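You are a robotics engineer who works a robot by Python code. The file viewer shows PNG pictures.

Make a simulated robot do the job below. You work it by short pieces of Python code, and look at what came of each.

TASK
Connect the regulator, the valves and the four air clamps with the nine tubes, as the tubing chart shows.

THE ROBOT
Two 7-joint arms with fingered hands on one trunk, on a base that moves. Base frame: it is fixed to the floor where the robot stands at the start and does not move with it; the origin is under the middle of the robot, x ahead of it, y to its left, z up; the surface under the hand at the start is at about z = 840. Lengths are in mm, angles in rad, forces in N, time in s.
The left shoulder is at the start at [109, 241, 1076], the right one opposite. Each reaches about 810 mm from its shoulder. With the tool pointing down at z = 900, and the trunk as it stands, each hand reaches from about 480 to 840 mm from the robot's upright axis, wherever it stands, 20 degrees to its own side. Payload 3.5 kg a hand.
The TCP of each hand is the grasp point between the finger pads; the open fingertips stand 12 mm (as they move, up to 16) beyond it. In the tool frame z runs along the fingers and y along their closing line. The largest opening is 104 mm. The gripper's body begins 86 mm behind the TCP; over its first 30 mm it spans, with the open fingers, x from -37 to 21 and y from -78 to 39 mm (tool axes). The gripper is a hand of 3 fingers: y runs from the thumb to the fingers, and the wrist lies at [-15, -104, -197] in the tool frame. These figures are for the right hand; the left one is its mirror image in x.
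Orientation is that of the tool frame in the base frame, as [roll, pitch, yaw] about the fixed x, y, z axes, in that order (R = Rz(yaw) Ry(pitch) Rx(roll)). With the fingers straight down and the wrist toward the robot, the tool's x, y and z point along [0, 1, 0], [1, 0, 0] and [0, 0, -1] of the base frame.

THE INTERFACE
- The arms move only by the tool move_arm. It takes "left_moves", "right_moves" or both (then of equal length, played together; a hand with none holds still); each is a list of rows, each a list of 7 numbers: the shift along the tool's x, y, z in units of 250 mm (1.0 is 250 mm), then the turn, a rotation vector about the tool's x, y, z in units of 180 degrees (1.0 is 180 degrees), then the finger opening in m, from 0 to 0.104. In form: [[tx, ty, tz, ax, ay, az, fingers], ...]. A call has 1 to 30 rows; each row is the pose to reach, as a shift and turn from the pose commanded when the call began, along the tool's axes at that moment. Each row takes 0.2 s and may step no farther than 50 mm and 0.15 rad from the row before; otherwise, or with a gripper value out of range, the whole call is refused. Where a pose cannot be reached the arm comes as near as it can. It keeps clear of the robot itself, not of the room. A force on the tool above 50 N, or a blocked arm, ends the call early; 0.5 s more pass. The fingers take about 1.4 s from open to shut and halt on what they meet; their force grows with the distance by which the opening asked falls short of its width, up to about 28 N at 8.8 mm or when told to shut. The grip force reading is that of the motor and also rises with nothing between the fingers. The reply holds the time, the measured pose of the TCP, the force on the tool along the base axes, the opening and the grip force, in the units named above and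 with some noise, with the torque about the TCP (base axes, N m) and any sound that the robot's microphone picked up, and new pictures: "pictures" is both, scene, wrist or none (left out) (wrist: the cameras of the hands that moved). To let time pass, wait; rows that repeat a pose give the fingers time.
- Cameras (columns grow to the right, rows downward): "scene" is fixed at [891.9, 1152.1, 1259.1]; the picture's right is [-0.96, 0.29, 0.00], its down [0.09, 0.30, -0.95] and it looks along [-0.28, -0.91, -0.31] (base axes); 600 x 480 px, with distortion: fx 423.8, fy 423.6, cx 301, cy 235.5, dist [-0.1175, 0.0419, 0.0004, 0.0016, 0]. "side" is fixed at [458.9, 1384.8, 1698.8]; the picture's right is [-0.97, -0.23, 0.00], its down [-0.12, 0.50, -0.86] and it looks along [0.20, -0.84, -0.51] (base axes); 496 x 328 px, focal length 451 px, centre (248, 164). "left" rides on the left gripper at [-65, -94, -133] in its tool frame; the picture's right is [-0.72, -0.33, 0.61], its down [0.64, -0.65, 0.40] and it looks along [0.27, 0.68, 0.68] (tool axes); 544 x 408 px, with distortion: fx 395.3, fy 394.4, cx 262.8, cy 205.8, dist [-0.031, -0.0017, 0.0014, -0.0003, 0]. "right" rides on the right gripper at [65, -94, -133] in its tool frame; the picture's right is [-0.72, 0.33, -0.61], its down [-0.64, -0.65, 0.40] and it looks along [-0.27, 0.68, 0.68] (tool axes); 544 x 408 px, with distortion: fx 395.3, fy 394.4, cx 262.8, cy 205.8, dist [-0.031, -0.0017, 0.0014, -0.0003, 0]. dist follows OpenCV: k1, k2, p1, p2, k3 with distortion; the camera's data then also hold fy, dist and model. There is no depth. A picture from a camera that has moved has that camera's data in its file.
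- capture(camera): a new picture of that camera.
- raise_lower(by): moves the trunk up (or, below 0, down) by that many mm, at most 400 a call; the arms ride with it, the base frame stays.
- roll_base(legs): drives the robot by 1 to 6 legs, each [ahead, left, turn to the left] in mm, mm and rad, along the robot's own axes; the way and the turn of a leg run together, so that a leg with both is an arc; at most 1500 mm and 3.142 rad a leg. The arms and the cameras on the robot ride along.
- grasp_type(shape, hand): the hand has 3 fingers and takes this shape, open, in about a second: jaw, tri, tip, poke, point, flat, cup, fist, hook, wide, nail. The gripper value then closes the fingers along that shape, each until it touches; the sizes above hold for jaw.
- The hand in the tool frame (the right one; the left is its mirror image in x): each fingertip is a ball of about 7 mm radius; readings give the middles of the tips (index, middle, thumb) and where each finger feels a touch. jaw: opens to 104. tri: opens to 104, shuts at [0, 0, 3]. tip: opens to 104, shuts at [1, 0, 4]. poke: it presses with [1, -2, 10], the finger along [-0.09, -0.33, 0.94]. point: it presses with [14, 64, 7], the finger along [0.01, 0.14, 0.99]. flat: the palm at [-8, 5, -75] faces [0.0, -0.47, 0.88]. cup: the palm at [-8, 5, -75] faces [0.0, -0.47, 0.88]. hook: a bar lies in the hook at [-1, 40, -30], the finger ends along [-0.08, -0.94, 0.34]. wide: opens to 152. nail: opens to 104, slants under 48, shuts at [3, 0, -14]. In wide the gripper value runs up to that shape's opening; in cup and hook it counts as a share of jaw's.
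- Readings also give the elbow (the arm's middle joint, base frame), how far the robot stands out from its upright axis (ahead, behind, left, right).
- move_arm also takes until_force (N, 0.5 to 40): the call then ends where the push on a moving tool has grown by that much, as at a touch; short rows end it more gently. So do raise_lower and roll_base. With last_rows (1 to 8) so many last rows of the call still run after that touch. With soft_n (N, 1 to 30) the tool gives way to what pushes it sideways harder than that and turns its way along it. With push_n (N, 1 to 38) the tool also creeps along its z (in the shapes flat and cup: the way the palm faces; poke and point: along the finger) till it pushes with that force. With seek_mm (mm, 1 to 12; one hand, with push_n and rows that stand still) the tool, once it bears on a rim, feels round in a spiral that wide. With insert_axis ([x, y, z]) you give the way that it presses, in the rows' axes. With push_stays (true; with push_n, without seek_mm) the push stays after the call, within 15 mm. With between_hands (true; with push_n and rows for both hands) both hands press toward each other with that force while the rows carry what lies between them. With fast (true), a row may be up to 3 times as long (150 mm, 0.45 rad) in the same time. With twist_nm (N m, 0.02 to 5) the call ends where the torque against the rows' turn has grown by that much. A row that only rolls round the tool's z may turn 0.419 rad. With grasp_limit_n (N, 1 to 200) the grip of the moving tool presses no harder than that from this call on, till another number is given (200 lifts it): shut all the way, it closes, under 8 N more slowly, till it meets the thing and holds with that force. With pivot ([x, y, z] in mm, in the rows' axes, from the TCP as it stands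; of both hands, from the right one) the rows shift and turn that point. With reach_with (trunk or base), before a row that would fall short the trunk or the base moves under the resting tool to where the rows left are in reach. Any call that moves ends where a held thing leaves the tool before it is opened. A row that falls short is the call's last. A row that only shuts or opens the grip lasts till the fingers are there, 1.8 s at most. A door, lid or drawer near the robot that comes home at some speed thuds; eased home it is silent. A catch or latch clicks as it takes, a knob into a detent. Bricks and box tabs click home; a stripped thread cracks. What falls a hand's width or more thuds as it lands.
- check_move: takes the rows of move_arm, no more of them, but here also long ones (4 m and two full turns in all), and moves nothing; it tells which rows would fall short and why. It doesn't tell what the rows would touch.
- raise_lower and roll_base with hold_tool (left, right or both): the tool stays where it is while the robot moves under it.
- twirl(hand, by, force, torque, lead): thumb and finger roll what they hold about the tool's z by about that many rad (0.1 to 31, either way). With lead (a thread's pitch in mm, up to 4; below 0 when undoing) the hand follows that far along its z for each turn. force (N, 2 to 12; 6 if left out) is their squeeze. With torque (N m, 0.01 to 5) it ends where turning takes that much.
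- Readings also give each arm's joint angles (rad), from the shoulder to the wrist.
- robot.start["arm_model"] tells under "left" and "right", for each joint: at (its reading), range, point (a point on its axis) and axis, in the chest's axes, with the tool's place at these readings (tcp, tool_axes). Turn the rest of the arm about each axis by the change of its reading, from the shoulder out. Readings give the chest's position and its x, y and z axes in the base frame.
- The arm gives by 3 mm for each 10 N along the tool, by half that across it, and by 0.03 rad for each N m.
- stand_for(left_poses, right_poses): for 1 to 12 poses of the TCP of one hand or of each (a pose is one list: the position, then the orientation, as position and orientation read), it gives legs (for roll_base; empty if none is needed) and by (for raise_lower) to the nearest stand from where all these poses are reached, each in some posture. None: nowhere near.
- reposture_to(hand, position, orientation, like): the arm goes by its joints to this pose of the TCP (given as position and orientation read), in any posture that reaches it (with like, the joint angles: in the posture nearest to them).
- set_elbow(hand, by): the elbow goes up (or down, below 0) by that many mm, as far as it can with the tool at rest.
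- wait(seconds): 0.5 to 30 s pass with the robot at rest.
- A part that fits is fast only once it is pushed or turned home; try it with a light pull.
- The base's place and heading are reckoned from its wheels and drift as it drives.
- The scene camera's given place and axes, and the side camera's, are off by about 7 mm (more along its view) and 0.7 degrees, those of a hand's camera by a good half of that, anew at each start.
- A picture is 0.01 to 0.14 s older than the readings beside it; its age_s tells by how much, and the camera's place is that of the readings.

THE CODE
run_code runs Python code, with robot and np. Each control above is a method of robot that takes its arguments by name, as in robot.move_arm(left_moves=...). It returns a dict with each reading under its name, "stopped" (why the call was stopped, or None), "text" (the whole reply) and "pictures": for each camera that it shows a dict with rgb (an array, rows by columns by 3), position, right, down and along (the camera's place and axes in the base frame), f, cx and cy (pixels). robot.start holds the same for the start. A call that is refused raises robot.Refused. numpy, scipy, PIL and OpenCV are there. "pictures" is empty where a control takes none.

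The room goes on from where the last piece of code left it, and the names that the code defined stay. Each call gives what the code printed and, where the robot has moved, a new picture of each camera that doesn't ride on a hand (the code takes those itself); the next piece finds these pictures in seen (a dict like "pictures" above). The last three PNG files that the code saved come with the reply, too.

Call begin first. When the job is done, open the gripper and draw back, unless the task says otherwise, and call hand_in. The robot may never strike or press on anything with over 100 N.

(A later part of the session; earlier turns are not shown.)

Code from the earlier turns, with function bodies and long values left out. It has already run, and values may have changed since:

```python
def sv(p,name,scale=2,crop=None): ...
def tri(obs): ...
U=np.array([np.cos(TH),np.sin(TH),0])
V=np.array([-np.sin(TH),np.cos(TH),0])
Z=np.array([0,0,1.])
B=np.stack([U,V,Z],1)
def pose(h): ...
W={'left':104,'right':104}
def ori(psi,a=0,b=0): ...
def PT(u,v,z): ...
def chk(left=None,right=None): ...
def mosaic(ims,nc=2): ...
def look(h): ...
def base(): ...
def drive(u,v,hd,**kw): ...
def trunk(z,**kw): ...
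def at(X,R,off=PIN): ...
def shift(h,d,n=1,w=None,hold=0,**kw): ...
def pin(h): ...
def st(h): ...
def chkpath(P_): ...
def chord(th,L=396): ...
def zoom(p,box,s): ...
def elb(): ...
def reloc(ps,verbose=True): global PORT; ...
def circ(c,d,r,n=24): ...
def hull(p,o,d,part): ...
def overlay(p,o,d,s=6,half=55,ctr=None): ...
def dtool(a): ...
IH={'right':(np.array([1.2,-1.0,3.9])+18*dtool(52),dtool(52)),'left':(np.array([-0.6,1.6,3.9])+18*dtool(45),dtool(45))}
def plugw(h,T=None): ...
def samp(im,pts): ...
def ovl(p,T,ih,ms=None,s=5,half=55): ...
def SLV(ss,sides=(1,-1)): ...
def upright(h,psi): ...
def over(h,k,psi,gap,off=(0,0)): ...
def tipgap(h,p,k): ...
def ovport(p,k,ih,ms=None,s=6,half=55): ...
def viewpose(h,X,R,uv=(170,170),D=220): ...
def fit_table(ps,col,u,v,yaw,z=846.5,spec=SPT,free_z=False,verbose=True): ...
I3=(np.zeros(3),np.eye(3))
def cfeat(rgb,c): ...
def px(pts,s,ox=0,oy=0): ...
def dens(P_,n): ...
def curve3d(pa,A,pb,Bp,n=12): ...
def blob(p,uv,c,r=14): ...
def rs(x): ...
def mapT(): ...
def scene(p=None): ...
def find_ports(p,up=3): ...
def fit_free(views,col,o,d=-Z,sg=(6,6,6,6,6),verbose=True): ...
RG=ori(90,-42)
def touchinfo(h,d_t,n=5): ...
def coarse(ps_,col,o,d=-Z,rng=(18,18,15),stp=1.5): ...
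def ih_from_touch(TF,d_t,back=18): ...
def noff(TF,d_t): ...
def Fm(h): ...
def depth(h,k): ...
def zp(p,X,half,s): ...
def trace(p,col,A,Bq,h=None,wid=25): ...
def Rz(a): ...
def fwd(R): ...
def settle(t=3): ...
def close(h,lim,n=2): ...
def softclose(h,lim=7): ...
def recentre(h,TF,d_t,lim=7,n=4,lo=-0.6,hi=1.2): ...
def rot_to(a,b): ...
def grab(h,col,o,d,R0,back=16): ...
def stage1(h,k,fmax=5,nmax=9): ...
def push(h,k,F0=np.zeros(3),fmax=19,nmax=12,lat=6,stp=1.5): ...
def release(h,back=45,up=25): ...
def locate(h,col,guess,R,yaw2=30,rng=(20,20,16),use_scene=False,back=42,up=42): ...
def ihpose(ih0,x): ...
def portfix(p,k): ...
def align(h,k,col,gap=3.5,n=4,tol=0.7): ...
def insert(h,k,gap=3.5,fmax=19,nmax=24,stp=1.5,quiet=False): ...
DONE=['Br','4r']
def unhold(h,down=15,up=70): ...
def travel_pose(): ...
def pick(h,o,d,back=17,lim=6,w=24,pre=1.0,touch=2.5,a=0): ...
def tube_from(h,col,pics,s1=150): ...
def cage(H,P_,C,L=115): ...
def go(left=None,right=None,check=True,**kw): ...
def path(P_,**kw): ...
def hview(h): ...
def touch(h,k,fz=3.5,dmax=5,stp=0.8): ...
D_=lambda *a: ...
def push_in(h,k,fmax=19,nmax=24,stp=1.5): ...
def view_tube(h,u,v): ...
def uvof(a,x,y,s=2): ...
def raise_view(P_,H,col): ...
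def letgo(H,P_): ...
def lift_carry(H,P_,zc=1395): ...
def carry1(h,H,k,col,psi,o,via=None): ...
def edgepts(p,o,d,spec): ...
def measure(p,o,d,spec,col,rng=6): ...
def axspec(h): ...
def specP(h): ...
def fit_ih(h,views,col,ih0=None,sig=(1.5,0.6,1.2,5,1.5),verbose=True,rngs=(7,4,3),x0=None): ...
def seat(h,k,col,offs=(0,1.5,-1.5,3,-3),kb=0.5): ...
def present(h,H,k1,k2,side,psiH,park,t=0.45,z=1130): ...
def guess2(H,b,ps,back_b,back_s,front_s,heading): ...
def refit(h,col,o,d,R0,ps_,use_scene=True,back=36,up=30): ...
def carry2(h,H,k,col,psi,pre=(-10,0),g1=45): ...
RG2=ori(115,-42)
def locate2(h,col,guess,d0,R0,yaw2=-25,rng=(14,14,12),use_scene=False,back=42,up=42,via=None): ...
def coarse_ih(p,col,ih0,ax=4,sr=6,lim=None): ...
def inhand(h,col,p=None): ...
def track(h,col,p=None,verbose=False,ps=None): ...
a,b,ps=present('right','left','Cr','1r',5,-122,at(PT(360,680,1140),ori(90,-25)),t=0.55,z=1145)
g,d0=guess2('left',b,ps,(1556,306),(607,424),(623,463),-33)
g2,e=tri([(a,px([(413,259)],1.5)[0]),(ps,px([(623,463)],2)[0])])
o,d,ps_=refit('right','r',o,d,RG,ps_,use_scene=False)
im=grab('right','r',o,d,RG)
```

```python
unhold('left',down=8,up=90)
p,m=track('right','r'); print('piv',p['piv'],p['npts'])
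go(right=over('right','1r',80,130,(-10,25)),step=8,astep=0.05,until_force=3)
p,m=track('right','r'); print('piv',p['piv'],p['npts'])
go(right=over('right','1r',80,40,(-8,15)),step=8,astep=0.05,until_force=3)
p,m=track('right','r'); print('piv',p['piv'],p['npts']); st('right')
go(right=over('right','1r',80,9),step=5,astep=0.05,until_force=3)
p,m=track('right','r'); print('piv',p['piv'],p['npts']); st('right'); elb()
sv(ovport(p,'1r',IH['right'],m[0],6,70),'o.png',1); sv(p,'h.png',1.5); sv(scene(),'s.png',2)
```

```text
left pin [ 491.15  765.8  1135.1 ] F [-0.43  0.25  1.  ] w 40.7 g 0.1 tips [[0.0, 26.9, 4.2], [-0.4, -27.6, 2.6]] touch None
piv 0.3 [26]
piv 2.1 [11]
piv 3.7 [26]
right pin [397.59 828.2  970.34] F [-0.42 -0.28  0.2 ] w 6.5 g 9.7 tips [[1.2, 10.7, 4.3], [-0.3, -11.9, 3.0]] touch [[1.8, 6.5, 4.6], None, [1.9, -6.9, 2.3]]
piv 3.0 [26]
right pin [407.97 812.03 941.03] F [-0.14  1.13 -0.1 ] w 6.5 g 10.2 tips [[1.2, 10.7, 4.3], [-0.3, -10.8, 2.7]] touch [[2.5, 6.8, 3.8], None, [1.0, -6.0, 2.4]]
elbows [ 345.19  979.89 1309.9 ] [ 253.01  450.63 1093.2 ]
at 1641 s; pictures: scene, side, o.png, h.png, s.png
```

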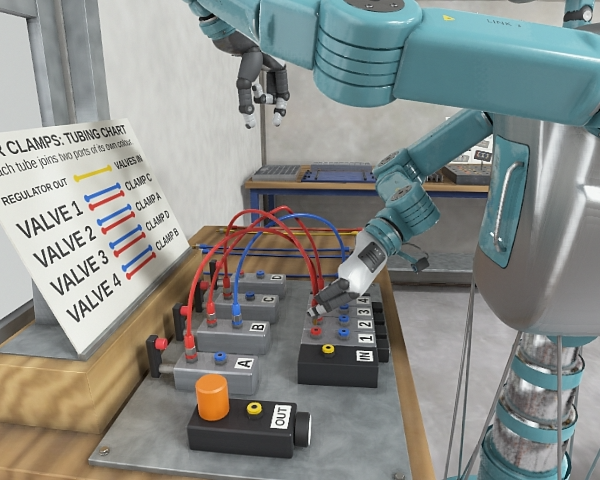

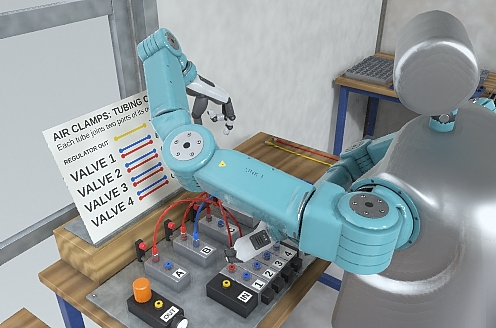

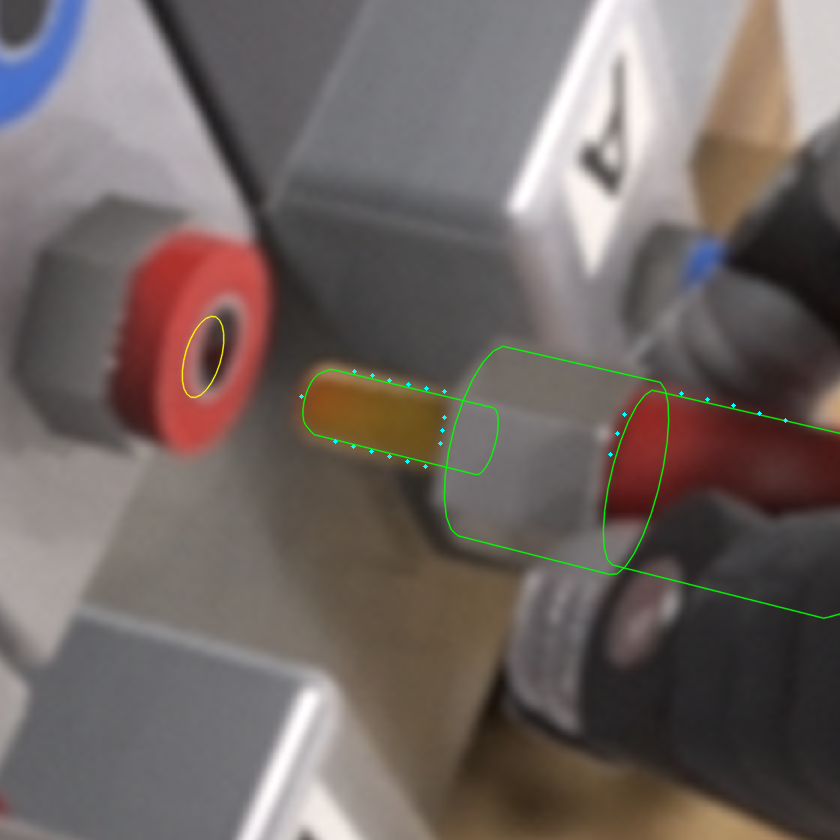

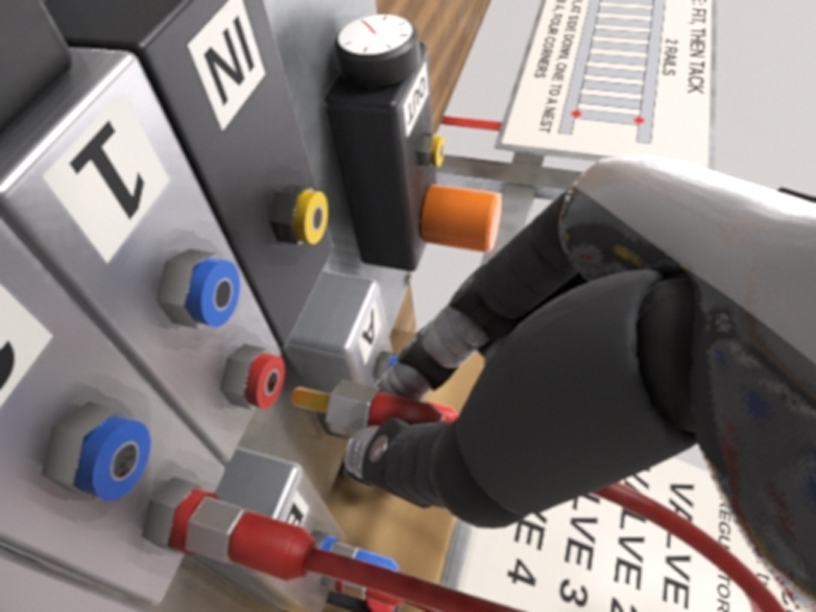

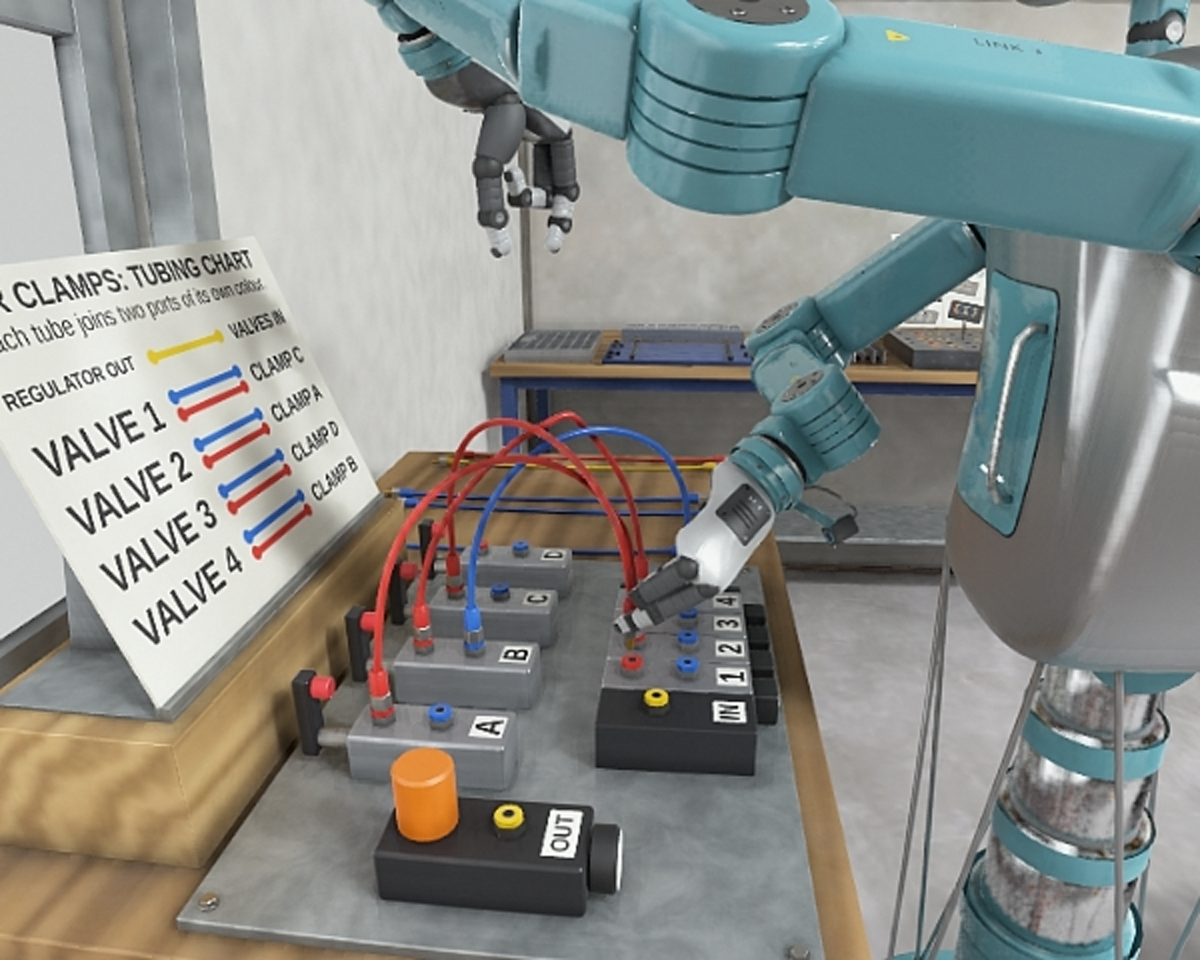

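```python
reloc([look('right')])
why=seat('right','1r','r')
if why=='snap':
    release('right',55,45); DONE.append('1r'); sv(look('right'),'h.png',1.5); sv(scene(),'s.png',2)
```

```text
map shift [-8.03 23.91] mrad 31.1
  right {'1r': [0.3, 0.0], '1b': [0.0, 0.3], '2b': [0.0, -0.2], 'IN': [0.3, 0.5]}
 align err [-0.09  2.15 -6.04] dl [-0.16 -0.01  0.18] ['1r', '1b', '2b', 'IN'] axis [ 0.01 -0.  ] piv 3.2 [26]
 align err [-0.69 -0.28  1.86] dl [-0.36  0.25  0.05] ['1b', '2b', 'IN'] axis [ 0.01 -0.  ] piv 3.1 [26]
 align err [-0.29 -0.58 -0.34] dl [-0.55  0.26  0.25] ['1r', '1b', '2b', 'IN'] axis [ 0.01 -0.01] piv 3.4 [23]
 tip y 0.2 toward camera -0.1 hv [0.91 0.42]
>> heard: snap
c2.5 d-2.4 F(0.0,-0.2,0.2) | c4.0 d-1.4 F(0.0,-0.5,-0.2) | c5.5 d0.2 F(0.3,-0.4,0.6) | c7.0 d2.1 F(-0.4,-1.3,0.7) | c8.5 d3.4 F(-0.1,-1.1,2.1) | c10.0 d4.2 F(-0.5,-0.7,3.6) | c11.5 d4.4 F(-0.4,-0.4,4.4) | c13.0 d6.0 F(-0.4,-0.6,3.4) | c14.5 d7.7 F(-0.2,-1.3,5.6) | c16.0 d8.0 F(-0.2,-0.1,6.4) | c17.5 d8.3 F(0.5,-0.3,7.6) | c19.0 d9.6 F(0.3,-0.6,9.2) | c20.5 d9.1 F(0.0,-1.2,11.4) | c22.0 d13.5 F(-0.2,-1.0,10.6) | c23.5 d13.2 F(0.8,-1.2,9.9)
-> snap end [-0.34 -0.87] lat [-0.58 -2.7 ]
at 1665 s; pictures: scene, side, o.png, h.png, s.png
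```

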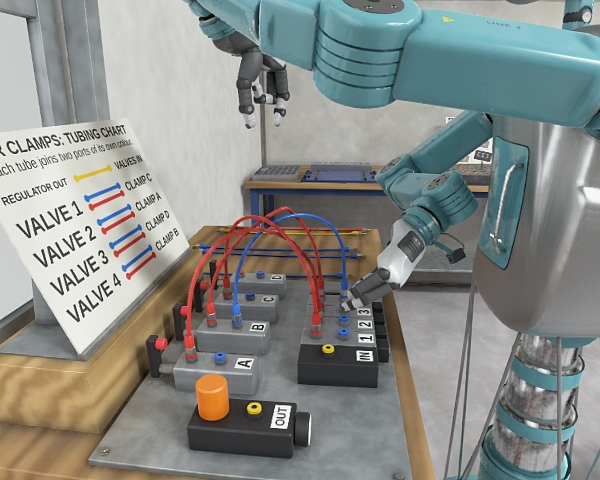

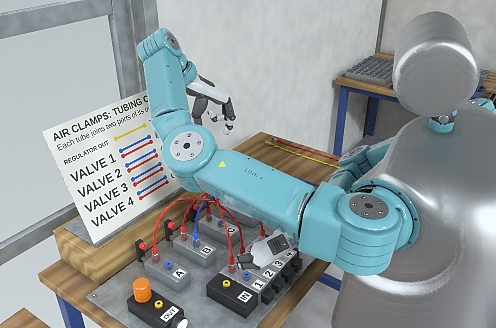

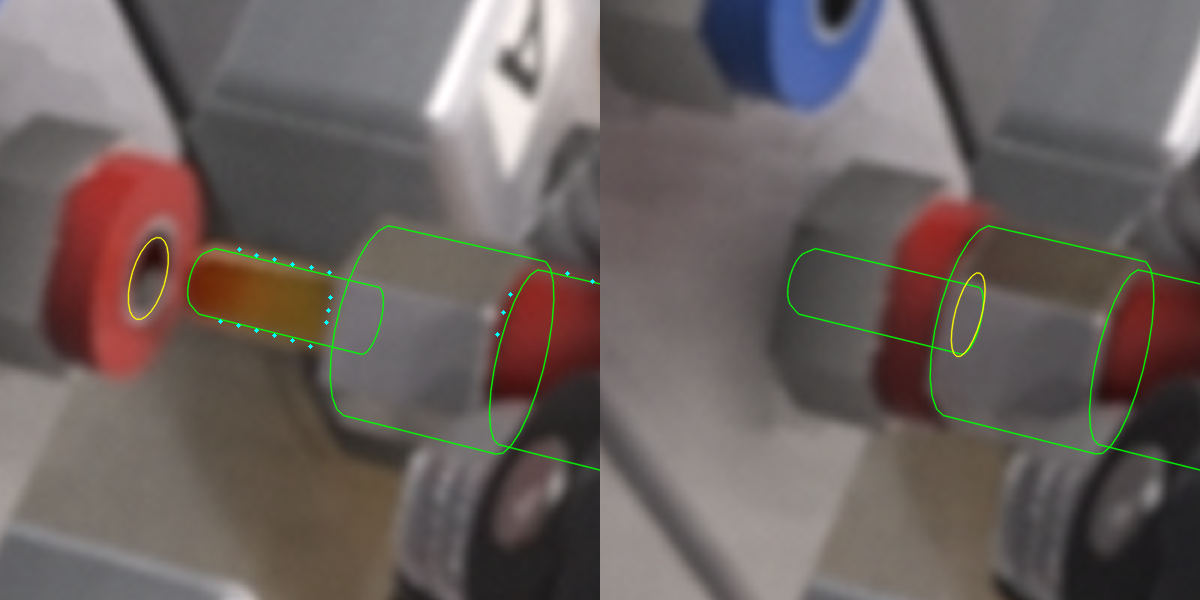

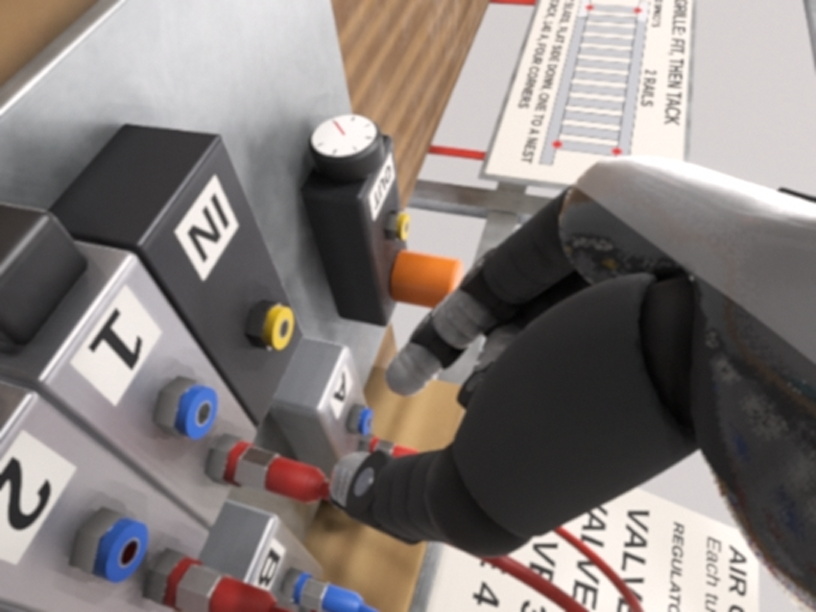

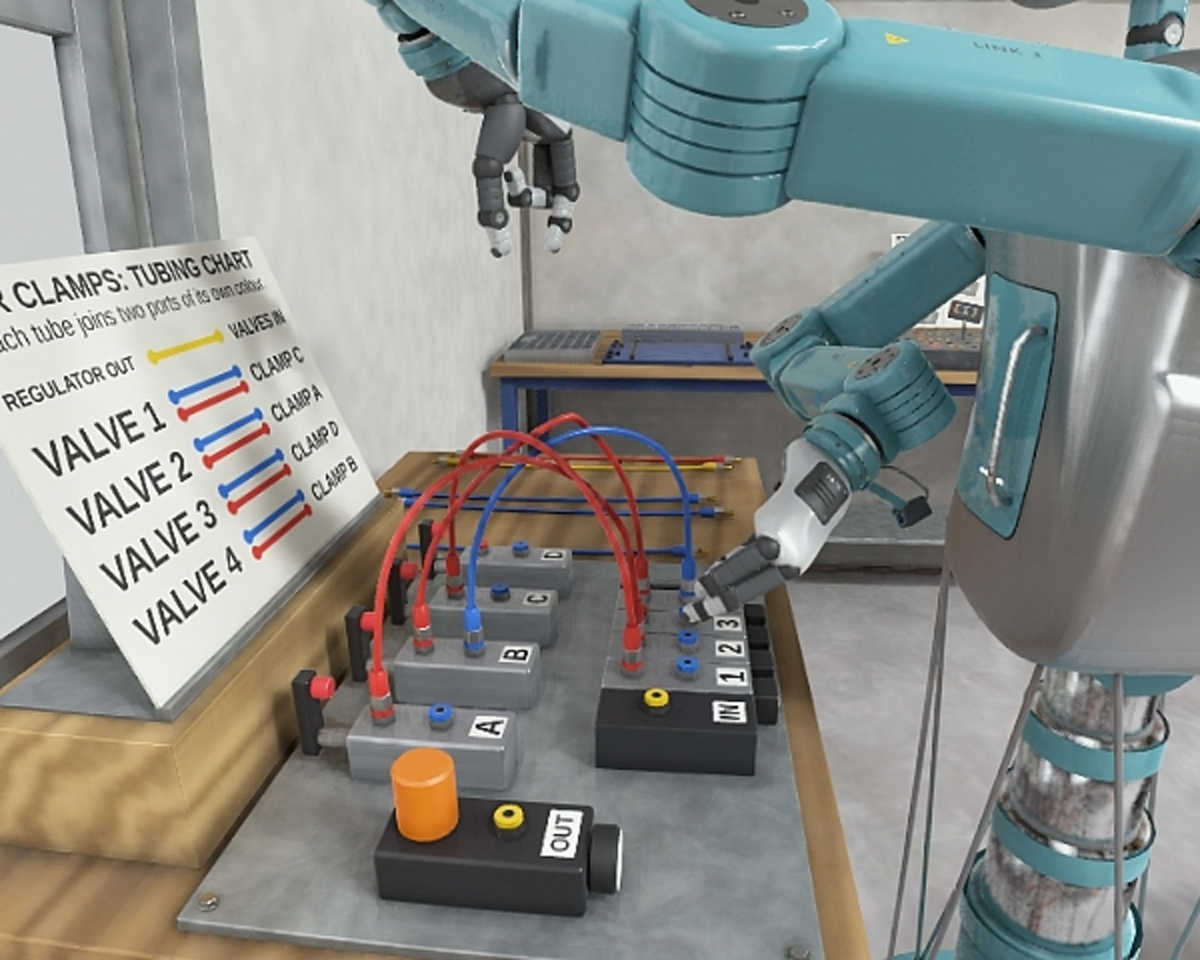

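```python
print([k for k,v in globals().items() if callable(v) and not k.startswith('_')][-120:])
go(left=at(PT(470,860,1230),ori(-100,0)),step=20,until_force=4)
go(right=at(PT(365,800,1110),ori(85,-25)),step=15,until_force=3)
go(right=at(PT(390,700,1170),ori(80,-10)),step=20,until_force=3)
travel_pose(); drive(-20,275,0); trunk(1262)
a=view_tube('right',350,275); elb()
sv(a,'h.png',2)
```

```text
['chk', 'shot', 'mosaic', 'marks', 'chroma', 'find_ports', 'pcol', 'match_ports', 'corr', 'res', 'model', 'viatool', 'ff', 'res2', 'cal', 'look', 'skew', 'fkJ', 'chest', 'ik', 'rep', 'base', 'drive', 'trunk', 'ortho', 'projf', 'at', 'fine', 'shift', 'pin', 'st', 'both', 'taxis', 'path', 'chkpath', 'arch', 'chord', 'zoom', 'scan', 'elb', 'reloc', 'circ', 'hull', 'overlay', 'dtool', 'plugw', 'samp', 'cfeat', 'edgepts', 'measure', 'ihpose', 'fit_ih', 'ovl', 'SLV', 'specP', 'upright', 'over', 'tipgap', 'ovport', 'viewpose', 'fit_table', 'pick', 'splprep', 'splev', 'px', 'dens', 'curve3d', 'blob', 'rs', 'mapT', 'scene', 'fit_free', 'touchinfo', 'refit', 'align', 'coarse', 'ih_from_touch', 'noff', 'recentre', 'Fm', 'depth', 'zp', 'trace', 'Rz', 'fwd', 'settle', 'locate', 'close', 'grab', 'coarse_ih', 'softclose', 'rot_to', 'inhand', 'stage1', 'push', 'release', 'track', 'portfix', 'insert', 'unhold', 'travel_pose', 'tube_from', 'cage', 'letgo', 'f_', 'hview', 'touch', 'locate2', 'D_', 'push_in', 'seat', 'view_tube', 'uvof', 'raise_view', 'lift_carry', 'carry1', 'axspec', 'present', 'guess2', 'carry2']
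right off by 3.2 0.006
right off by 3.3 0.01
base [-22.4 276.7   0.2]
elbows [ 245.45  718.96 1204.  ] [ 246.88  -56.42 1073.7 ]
at 1701 s; pictures: scene, side, h.png
```

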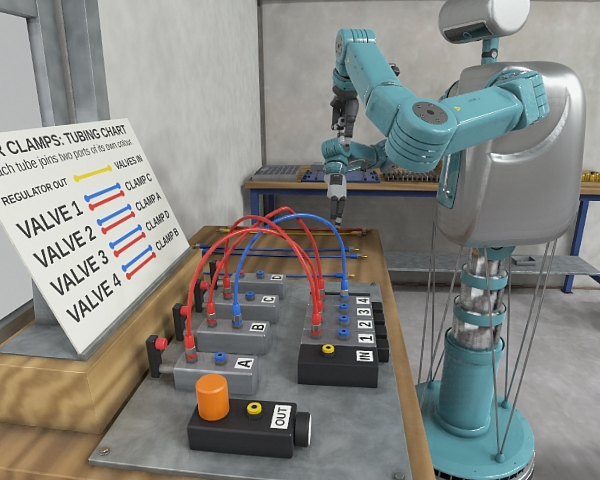

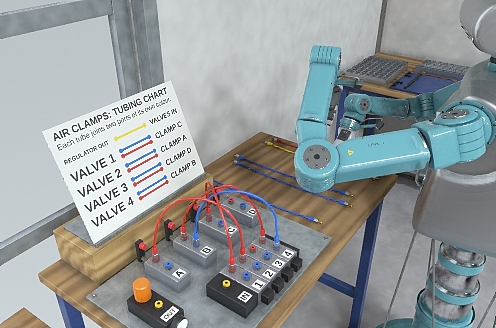

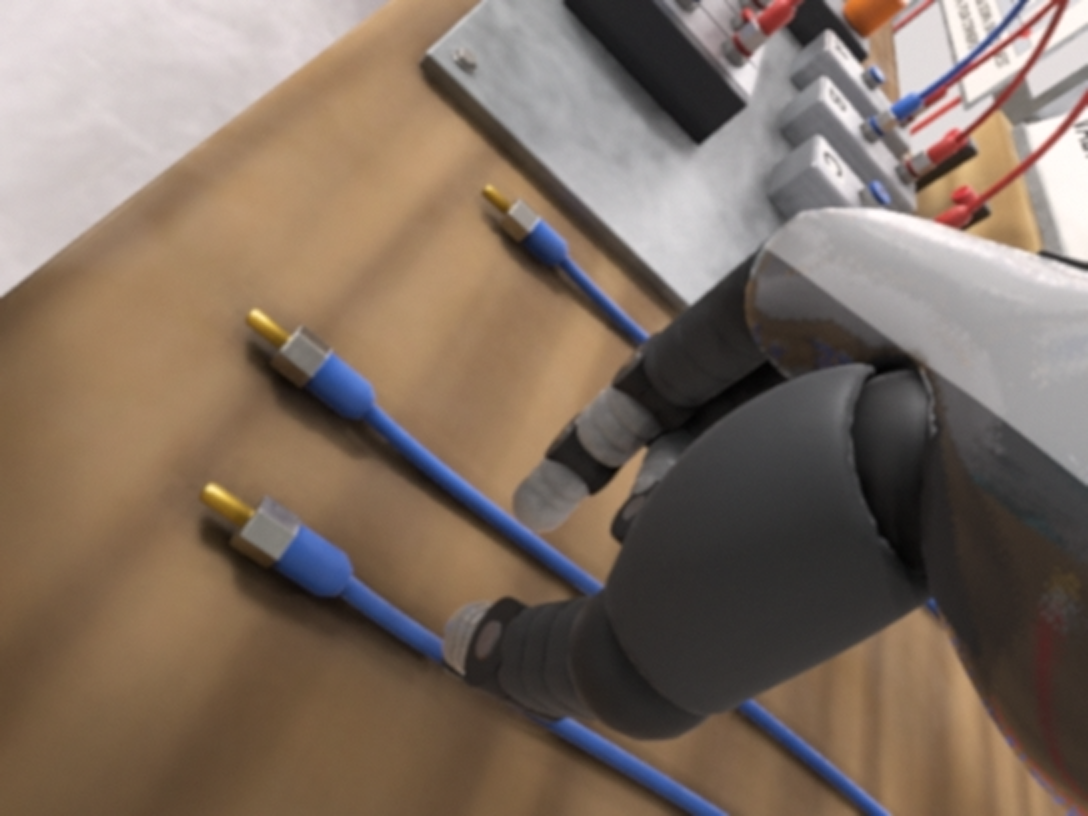

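```python
q=uvof(a,248,517); print(q, uvof(a,285,343))
(o,d),x,ms=fit_table([a],'b',q[0],q[1],180)
sv(ovl(a,I3,(o,d),ms[0],5,60),'f.png',1)
ok=pick('right',o,d); print(ok)
if ok: C=raise_view('right','left','b')
```

```text
[348.76 276.19 846.5 ] [325.21 329.96 846.5 ]
plug u,v,yaw,z,el,bias [349.15 275.89 183.59 846.5   -0.     0.64   0.2 ] pts [29] rms 0.17
right off by 3.3 0.009
right pin [364.8  276.03 850.1 ] F [-0.05 -0.13  3.3 ] w 24.3 g 0.1 tips [[0.1, 18.2, 4.1], [0.5, -20.1, 3.3]] touch [[4.2, 20.7, 12.5], None, None]
right pin [364.62 277.05 848.9 ] F [-0.08  0.18  4.1 ] w 6.7 g 5.5 tips [[0.8, 9.5, 4.0], [-0.6, -13.3, 3.7]] touch [[2.1, 7.1, 7.1], None, [0.8, -8.3, 3.4]]
right pin [364.85 276.49 859.1 ] F [ 0.27  0.65 -0.8 ] w 6.5 g 6.3 tips [[0.8, 9.5, 4.0], [-0.6, -13.3, 3.7]] touch [[1.0, 6.1, 4.8], None, [0.9, -8.6, 4.6]]
True
right pin [382.19 276.96 975.9 ] F [-0.22  0.02 -0.7 ] w 7.5 g 5.6 tips [[-0.1, 11.4, 4.3], [0.2, -12.0, 3.1]] touch [[2.0, 6.5, 4.5], None, [0.2, -7.0, 4.1]]
left off by 3.1 0.006
tube [-0.37, -0.0008, 0.12, 3.0] score 0.81
elbows [ 309.73  555.95 1167.8 ] [ 263.37  -54.67 1091.2 ]
at 1727 s; pictures: scene, side, f.png, o.png
```

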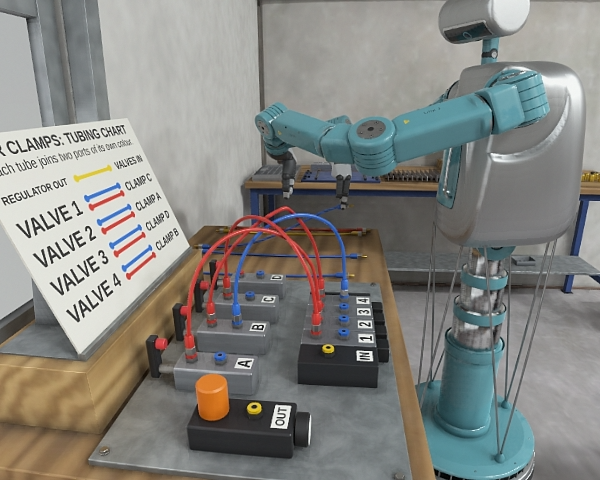

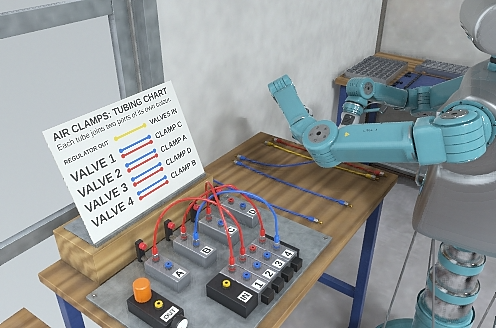

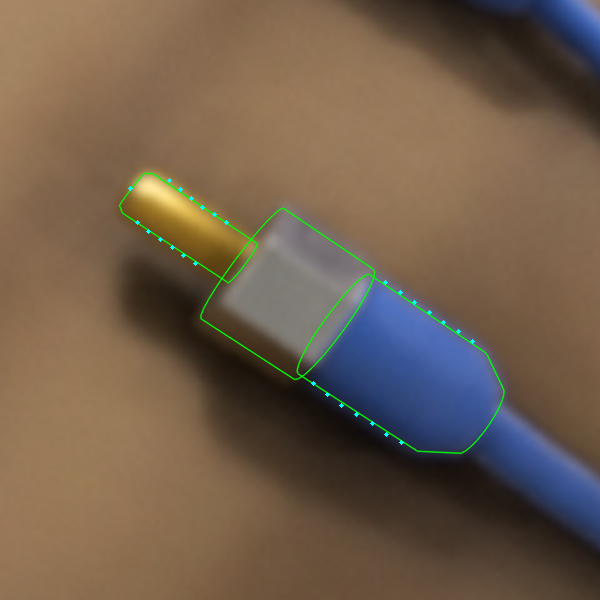

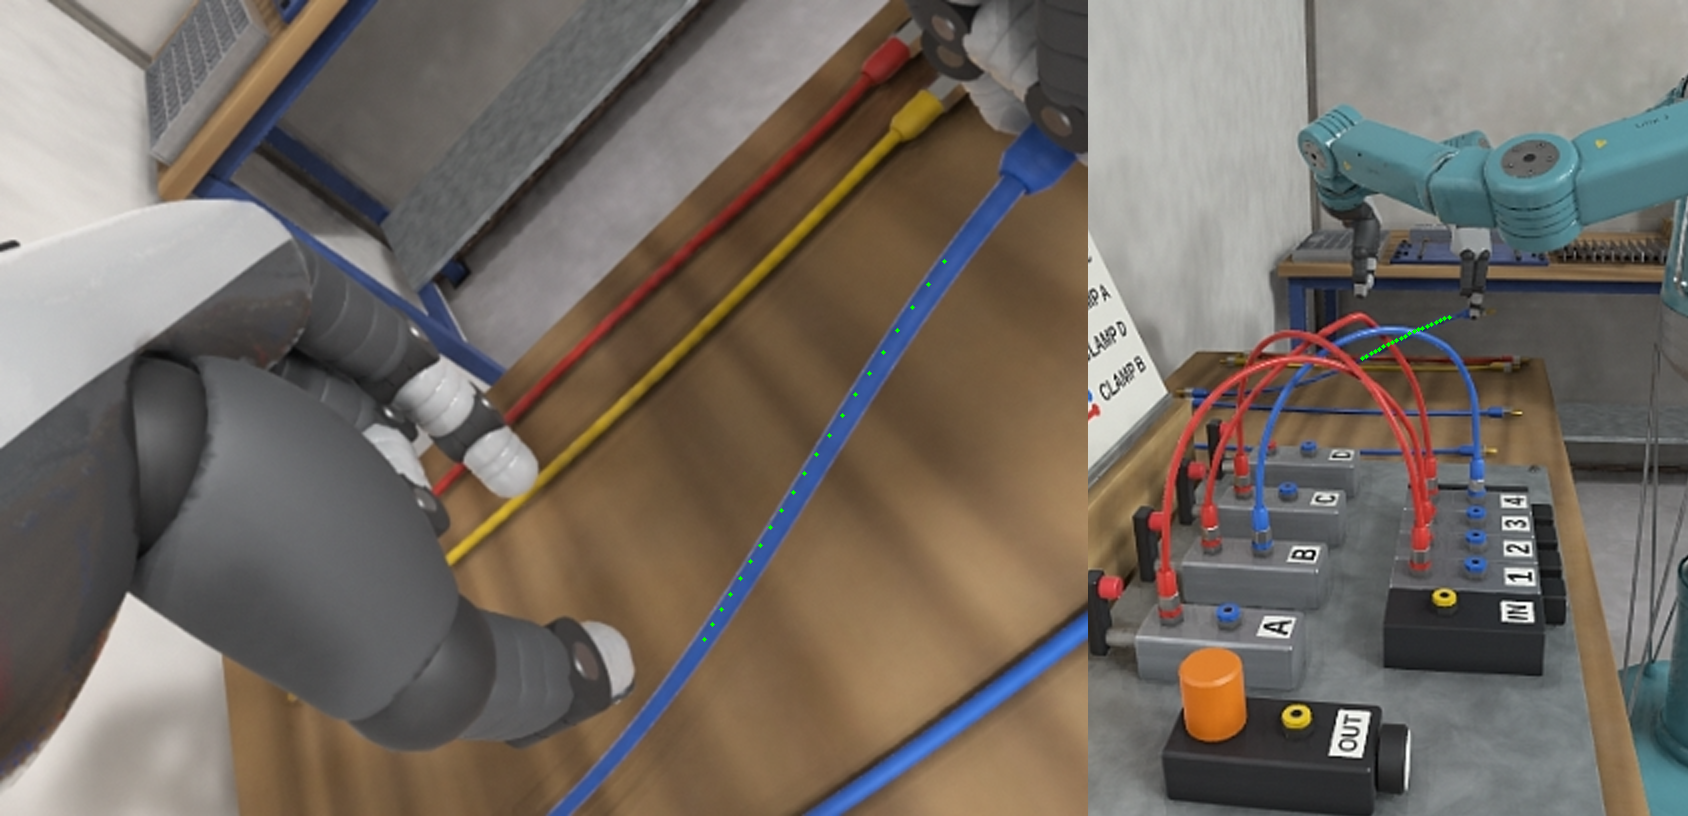

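```python
C=C-V*3
im=cage('left','right',C); a=look('left'); sv(a,'h.png',1.5)
```

```text
left pin [497.65 287.7  914.  ] F [-0.17  0.15  0.7 ] w 0.0 g 7.1 tips [[-2.3, 4.6, 3.5], [-1.3, -8.8, 3.8]] touch None
at 1735 s; pictures: scene, side, h.png
```

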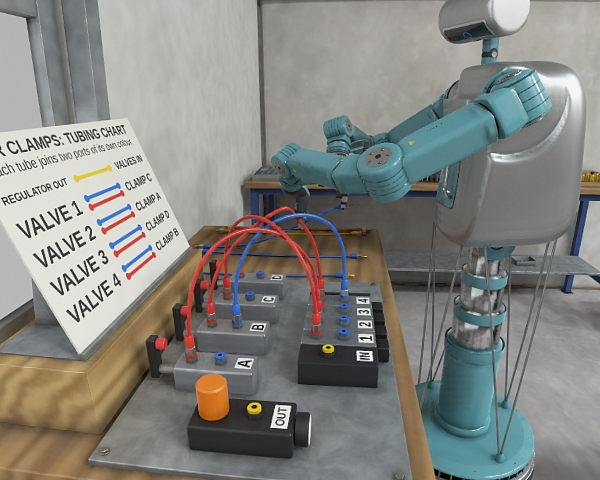

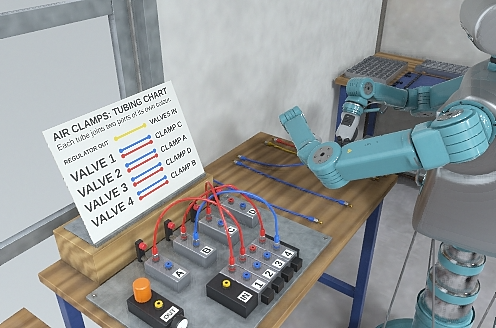

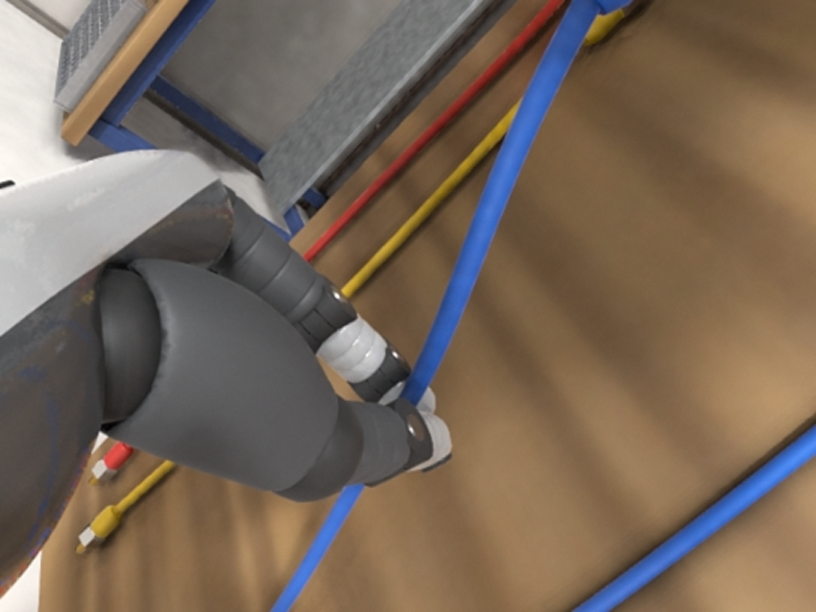

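```python
letgo('left','right'); st('left'); st('right')
sv(look('left'),'h.png',1.5)
lift_carry('left','right')
sv(scene(),'s.png',2); elb()
```

```text
STOPPED stopped in row 6 (right hand): the held thing left the tool; the commanded pose is now the measured one
right pin [384.3  277.62 969.2 ] F [-1.21  0.04 -0.6 ] w 0.0 g 4.3 tips [[1.9, 4.4, 4.0], [0.1, -8.2, 3.7]] touch None
left pin [495.75 286.27 951.7 ] F [-0.5 -0.1 -0.9] w 0.0 g 7.0 tips [[-2.3, 4.6, 3.5], [0.3, -8.9, 3.9]] touch None
right pin [ 338.14  274.85 1000.5 ] F [0.33 0.25 0.3 ] w 31.8 g 0.0 tips [[0.2, 23.9, 3.6], [-0.7, -24.9, 3.2]] touch None
right off by 5.0 0.003
left pin [ 446.58  294.01 1396.  ] F [-0.35 -0.47  0.4 ] w 0.0 g 7.4 tips [[-2.3, 4.6, 3.5], [-1.4, -9.5, 3.2]] touch None
right pin [ 359.76  118.5  1205.5 ] F [-0.07 -0.35 -0.4 ] w 31.8 g 0.1 tips [[0.2, 23.9, 3.6], [-0.7, -24.9, 3.2]] touch None
elbows [ 299.59  523.71 1425.1 ] [ 222.15 -172.3  1233.2 ]
at 1774 s; pictures: scene, side, h.png, s.png
```

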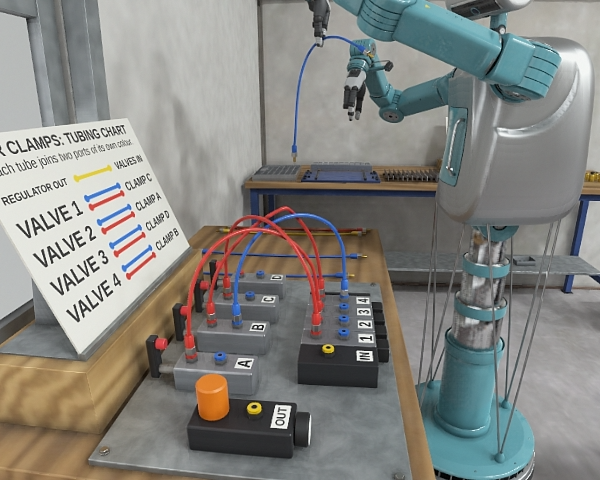

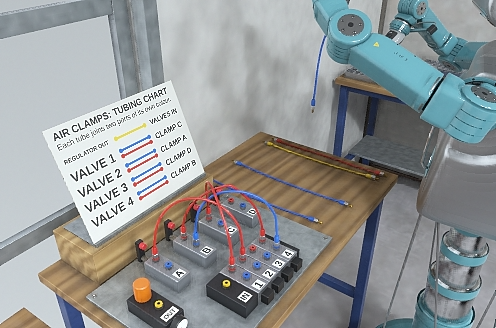

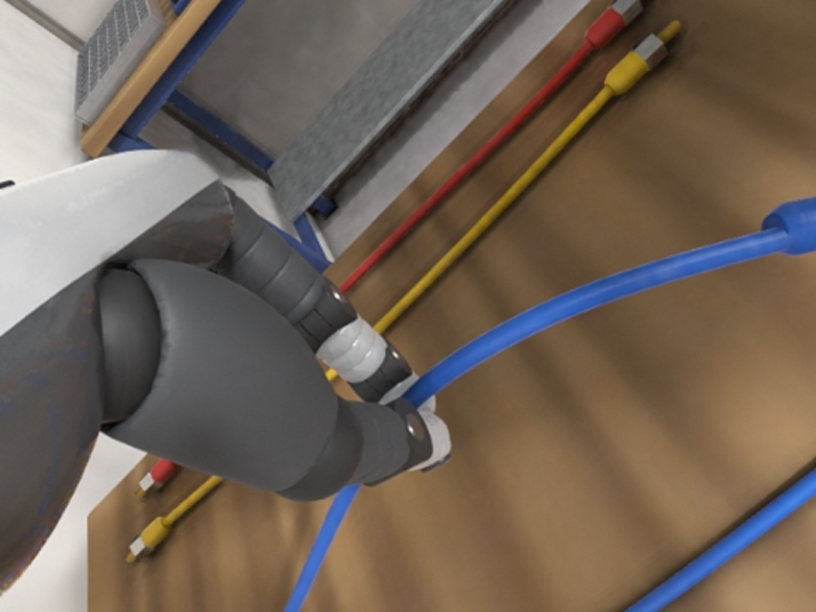

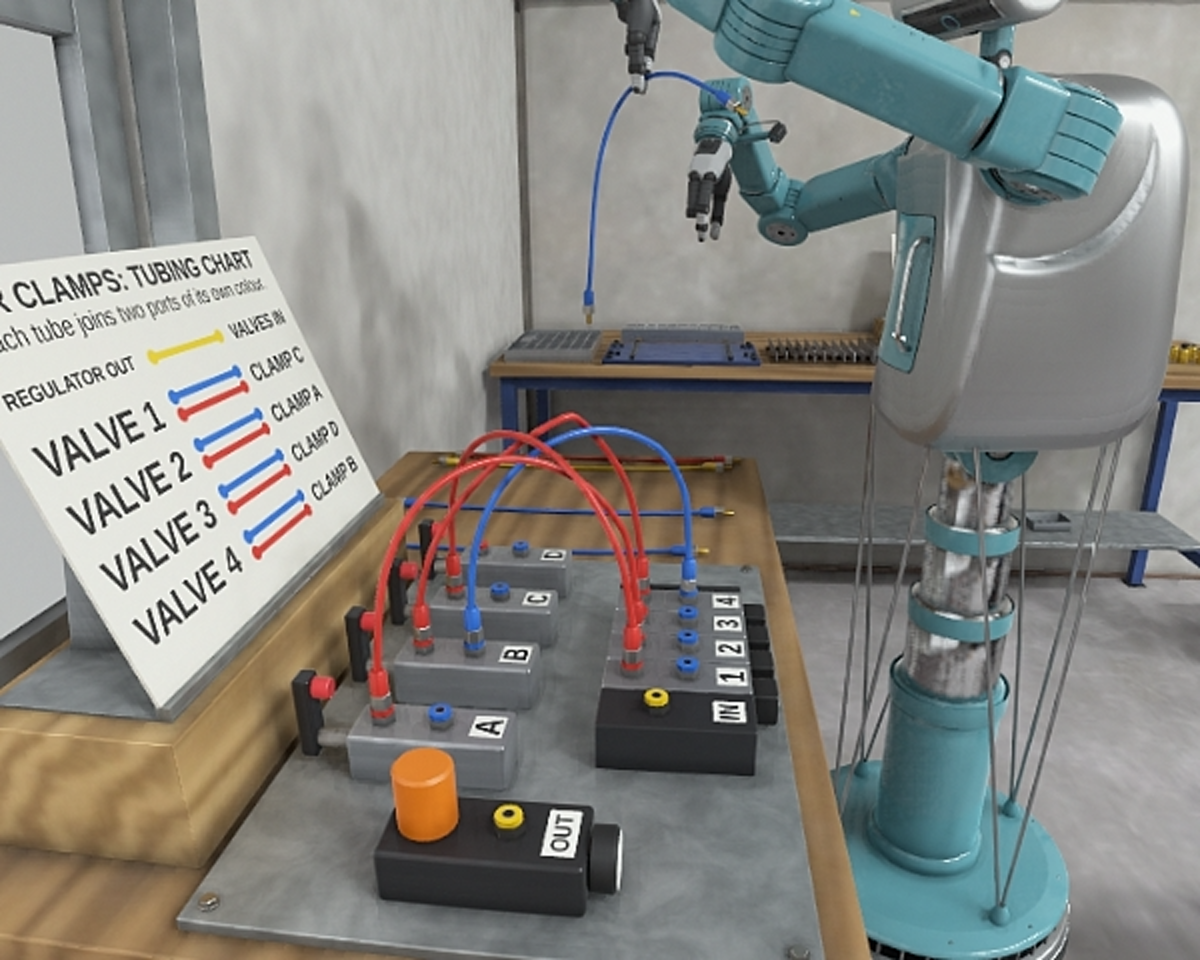

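```python
def letgo(H,P_):
    Xh=B@pin(H); Xp=B@pin(P_); RH=pose(H)[1]; RP=pose(P_)[1]
    path([{H:at(Xh+Z*22,RH),P_:at(Xp+U*3-Z*14,RP)}],fast_step=6,until_force=3); st(P_)
    shift(P_,[0,0,0],w=34,hold=2)
    shift(P_,Z*30-U*45,n=5)
u0,v0,hd=base()
go(left=at(PT(u0+455,v0-5,1392),ori(-105,5)),step=8,until_force=3)
drive(-20,705,-4)
go(left=at(PT(450,672,1360),ori(-112,5)),step=8,until_force=3)
go(left=at(PT(480,672,1278),ori(-120,5)),step=8,until_force=3); st('left')
W['right']=30
go(right=at(PT(445,560,1035),RG2),step=20,until_force=4); elb()
settle(8)
a=look('left'); b=look('right'); ps=scene(); reloc([b])
sv(ps,'s.png',2); sv(mosaic([a,b]),'h.png',1.5)
```

```text
base [-23.6 712.8  -3.2]
left pin [ 479.04  672.41 1277.51] F [-0.45  0.03 -0.8 ] w 0.0 g 6.6 tips [[-2.3, 4.6, 3.5], [-1.4, -9.5, 3.2]] touch None
elbows [ 332.35  920.99 1360.7 ] [ 142.52  267.39 1138.4 ]
map shift [-13.32  22.9 ] mrad 31.1
  right {'3r': [-0.0, -1.0], 'Cb': [-0.5, -0.2], 'Db': [-0.1, 0.4], '2b': [0.6, -1.1]}
at 1812 s; pictures: scene, side, s.png, h.png
```

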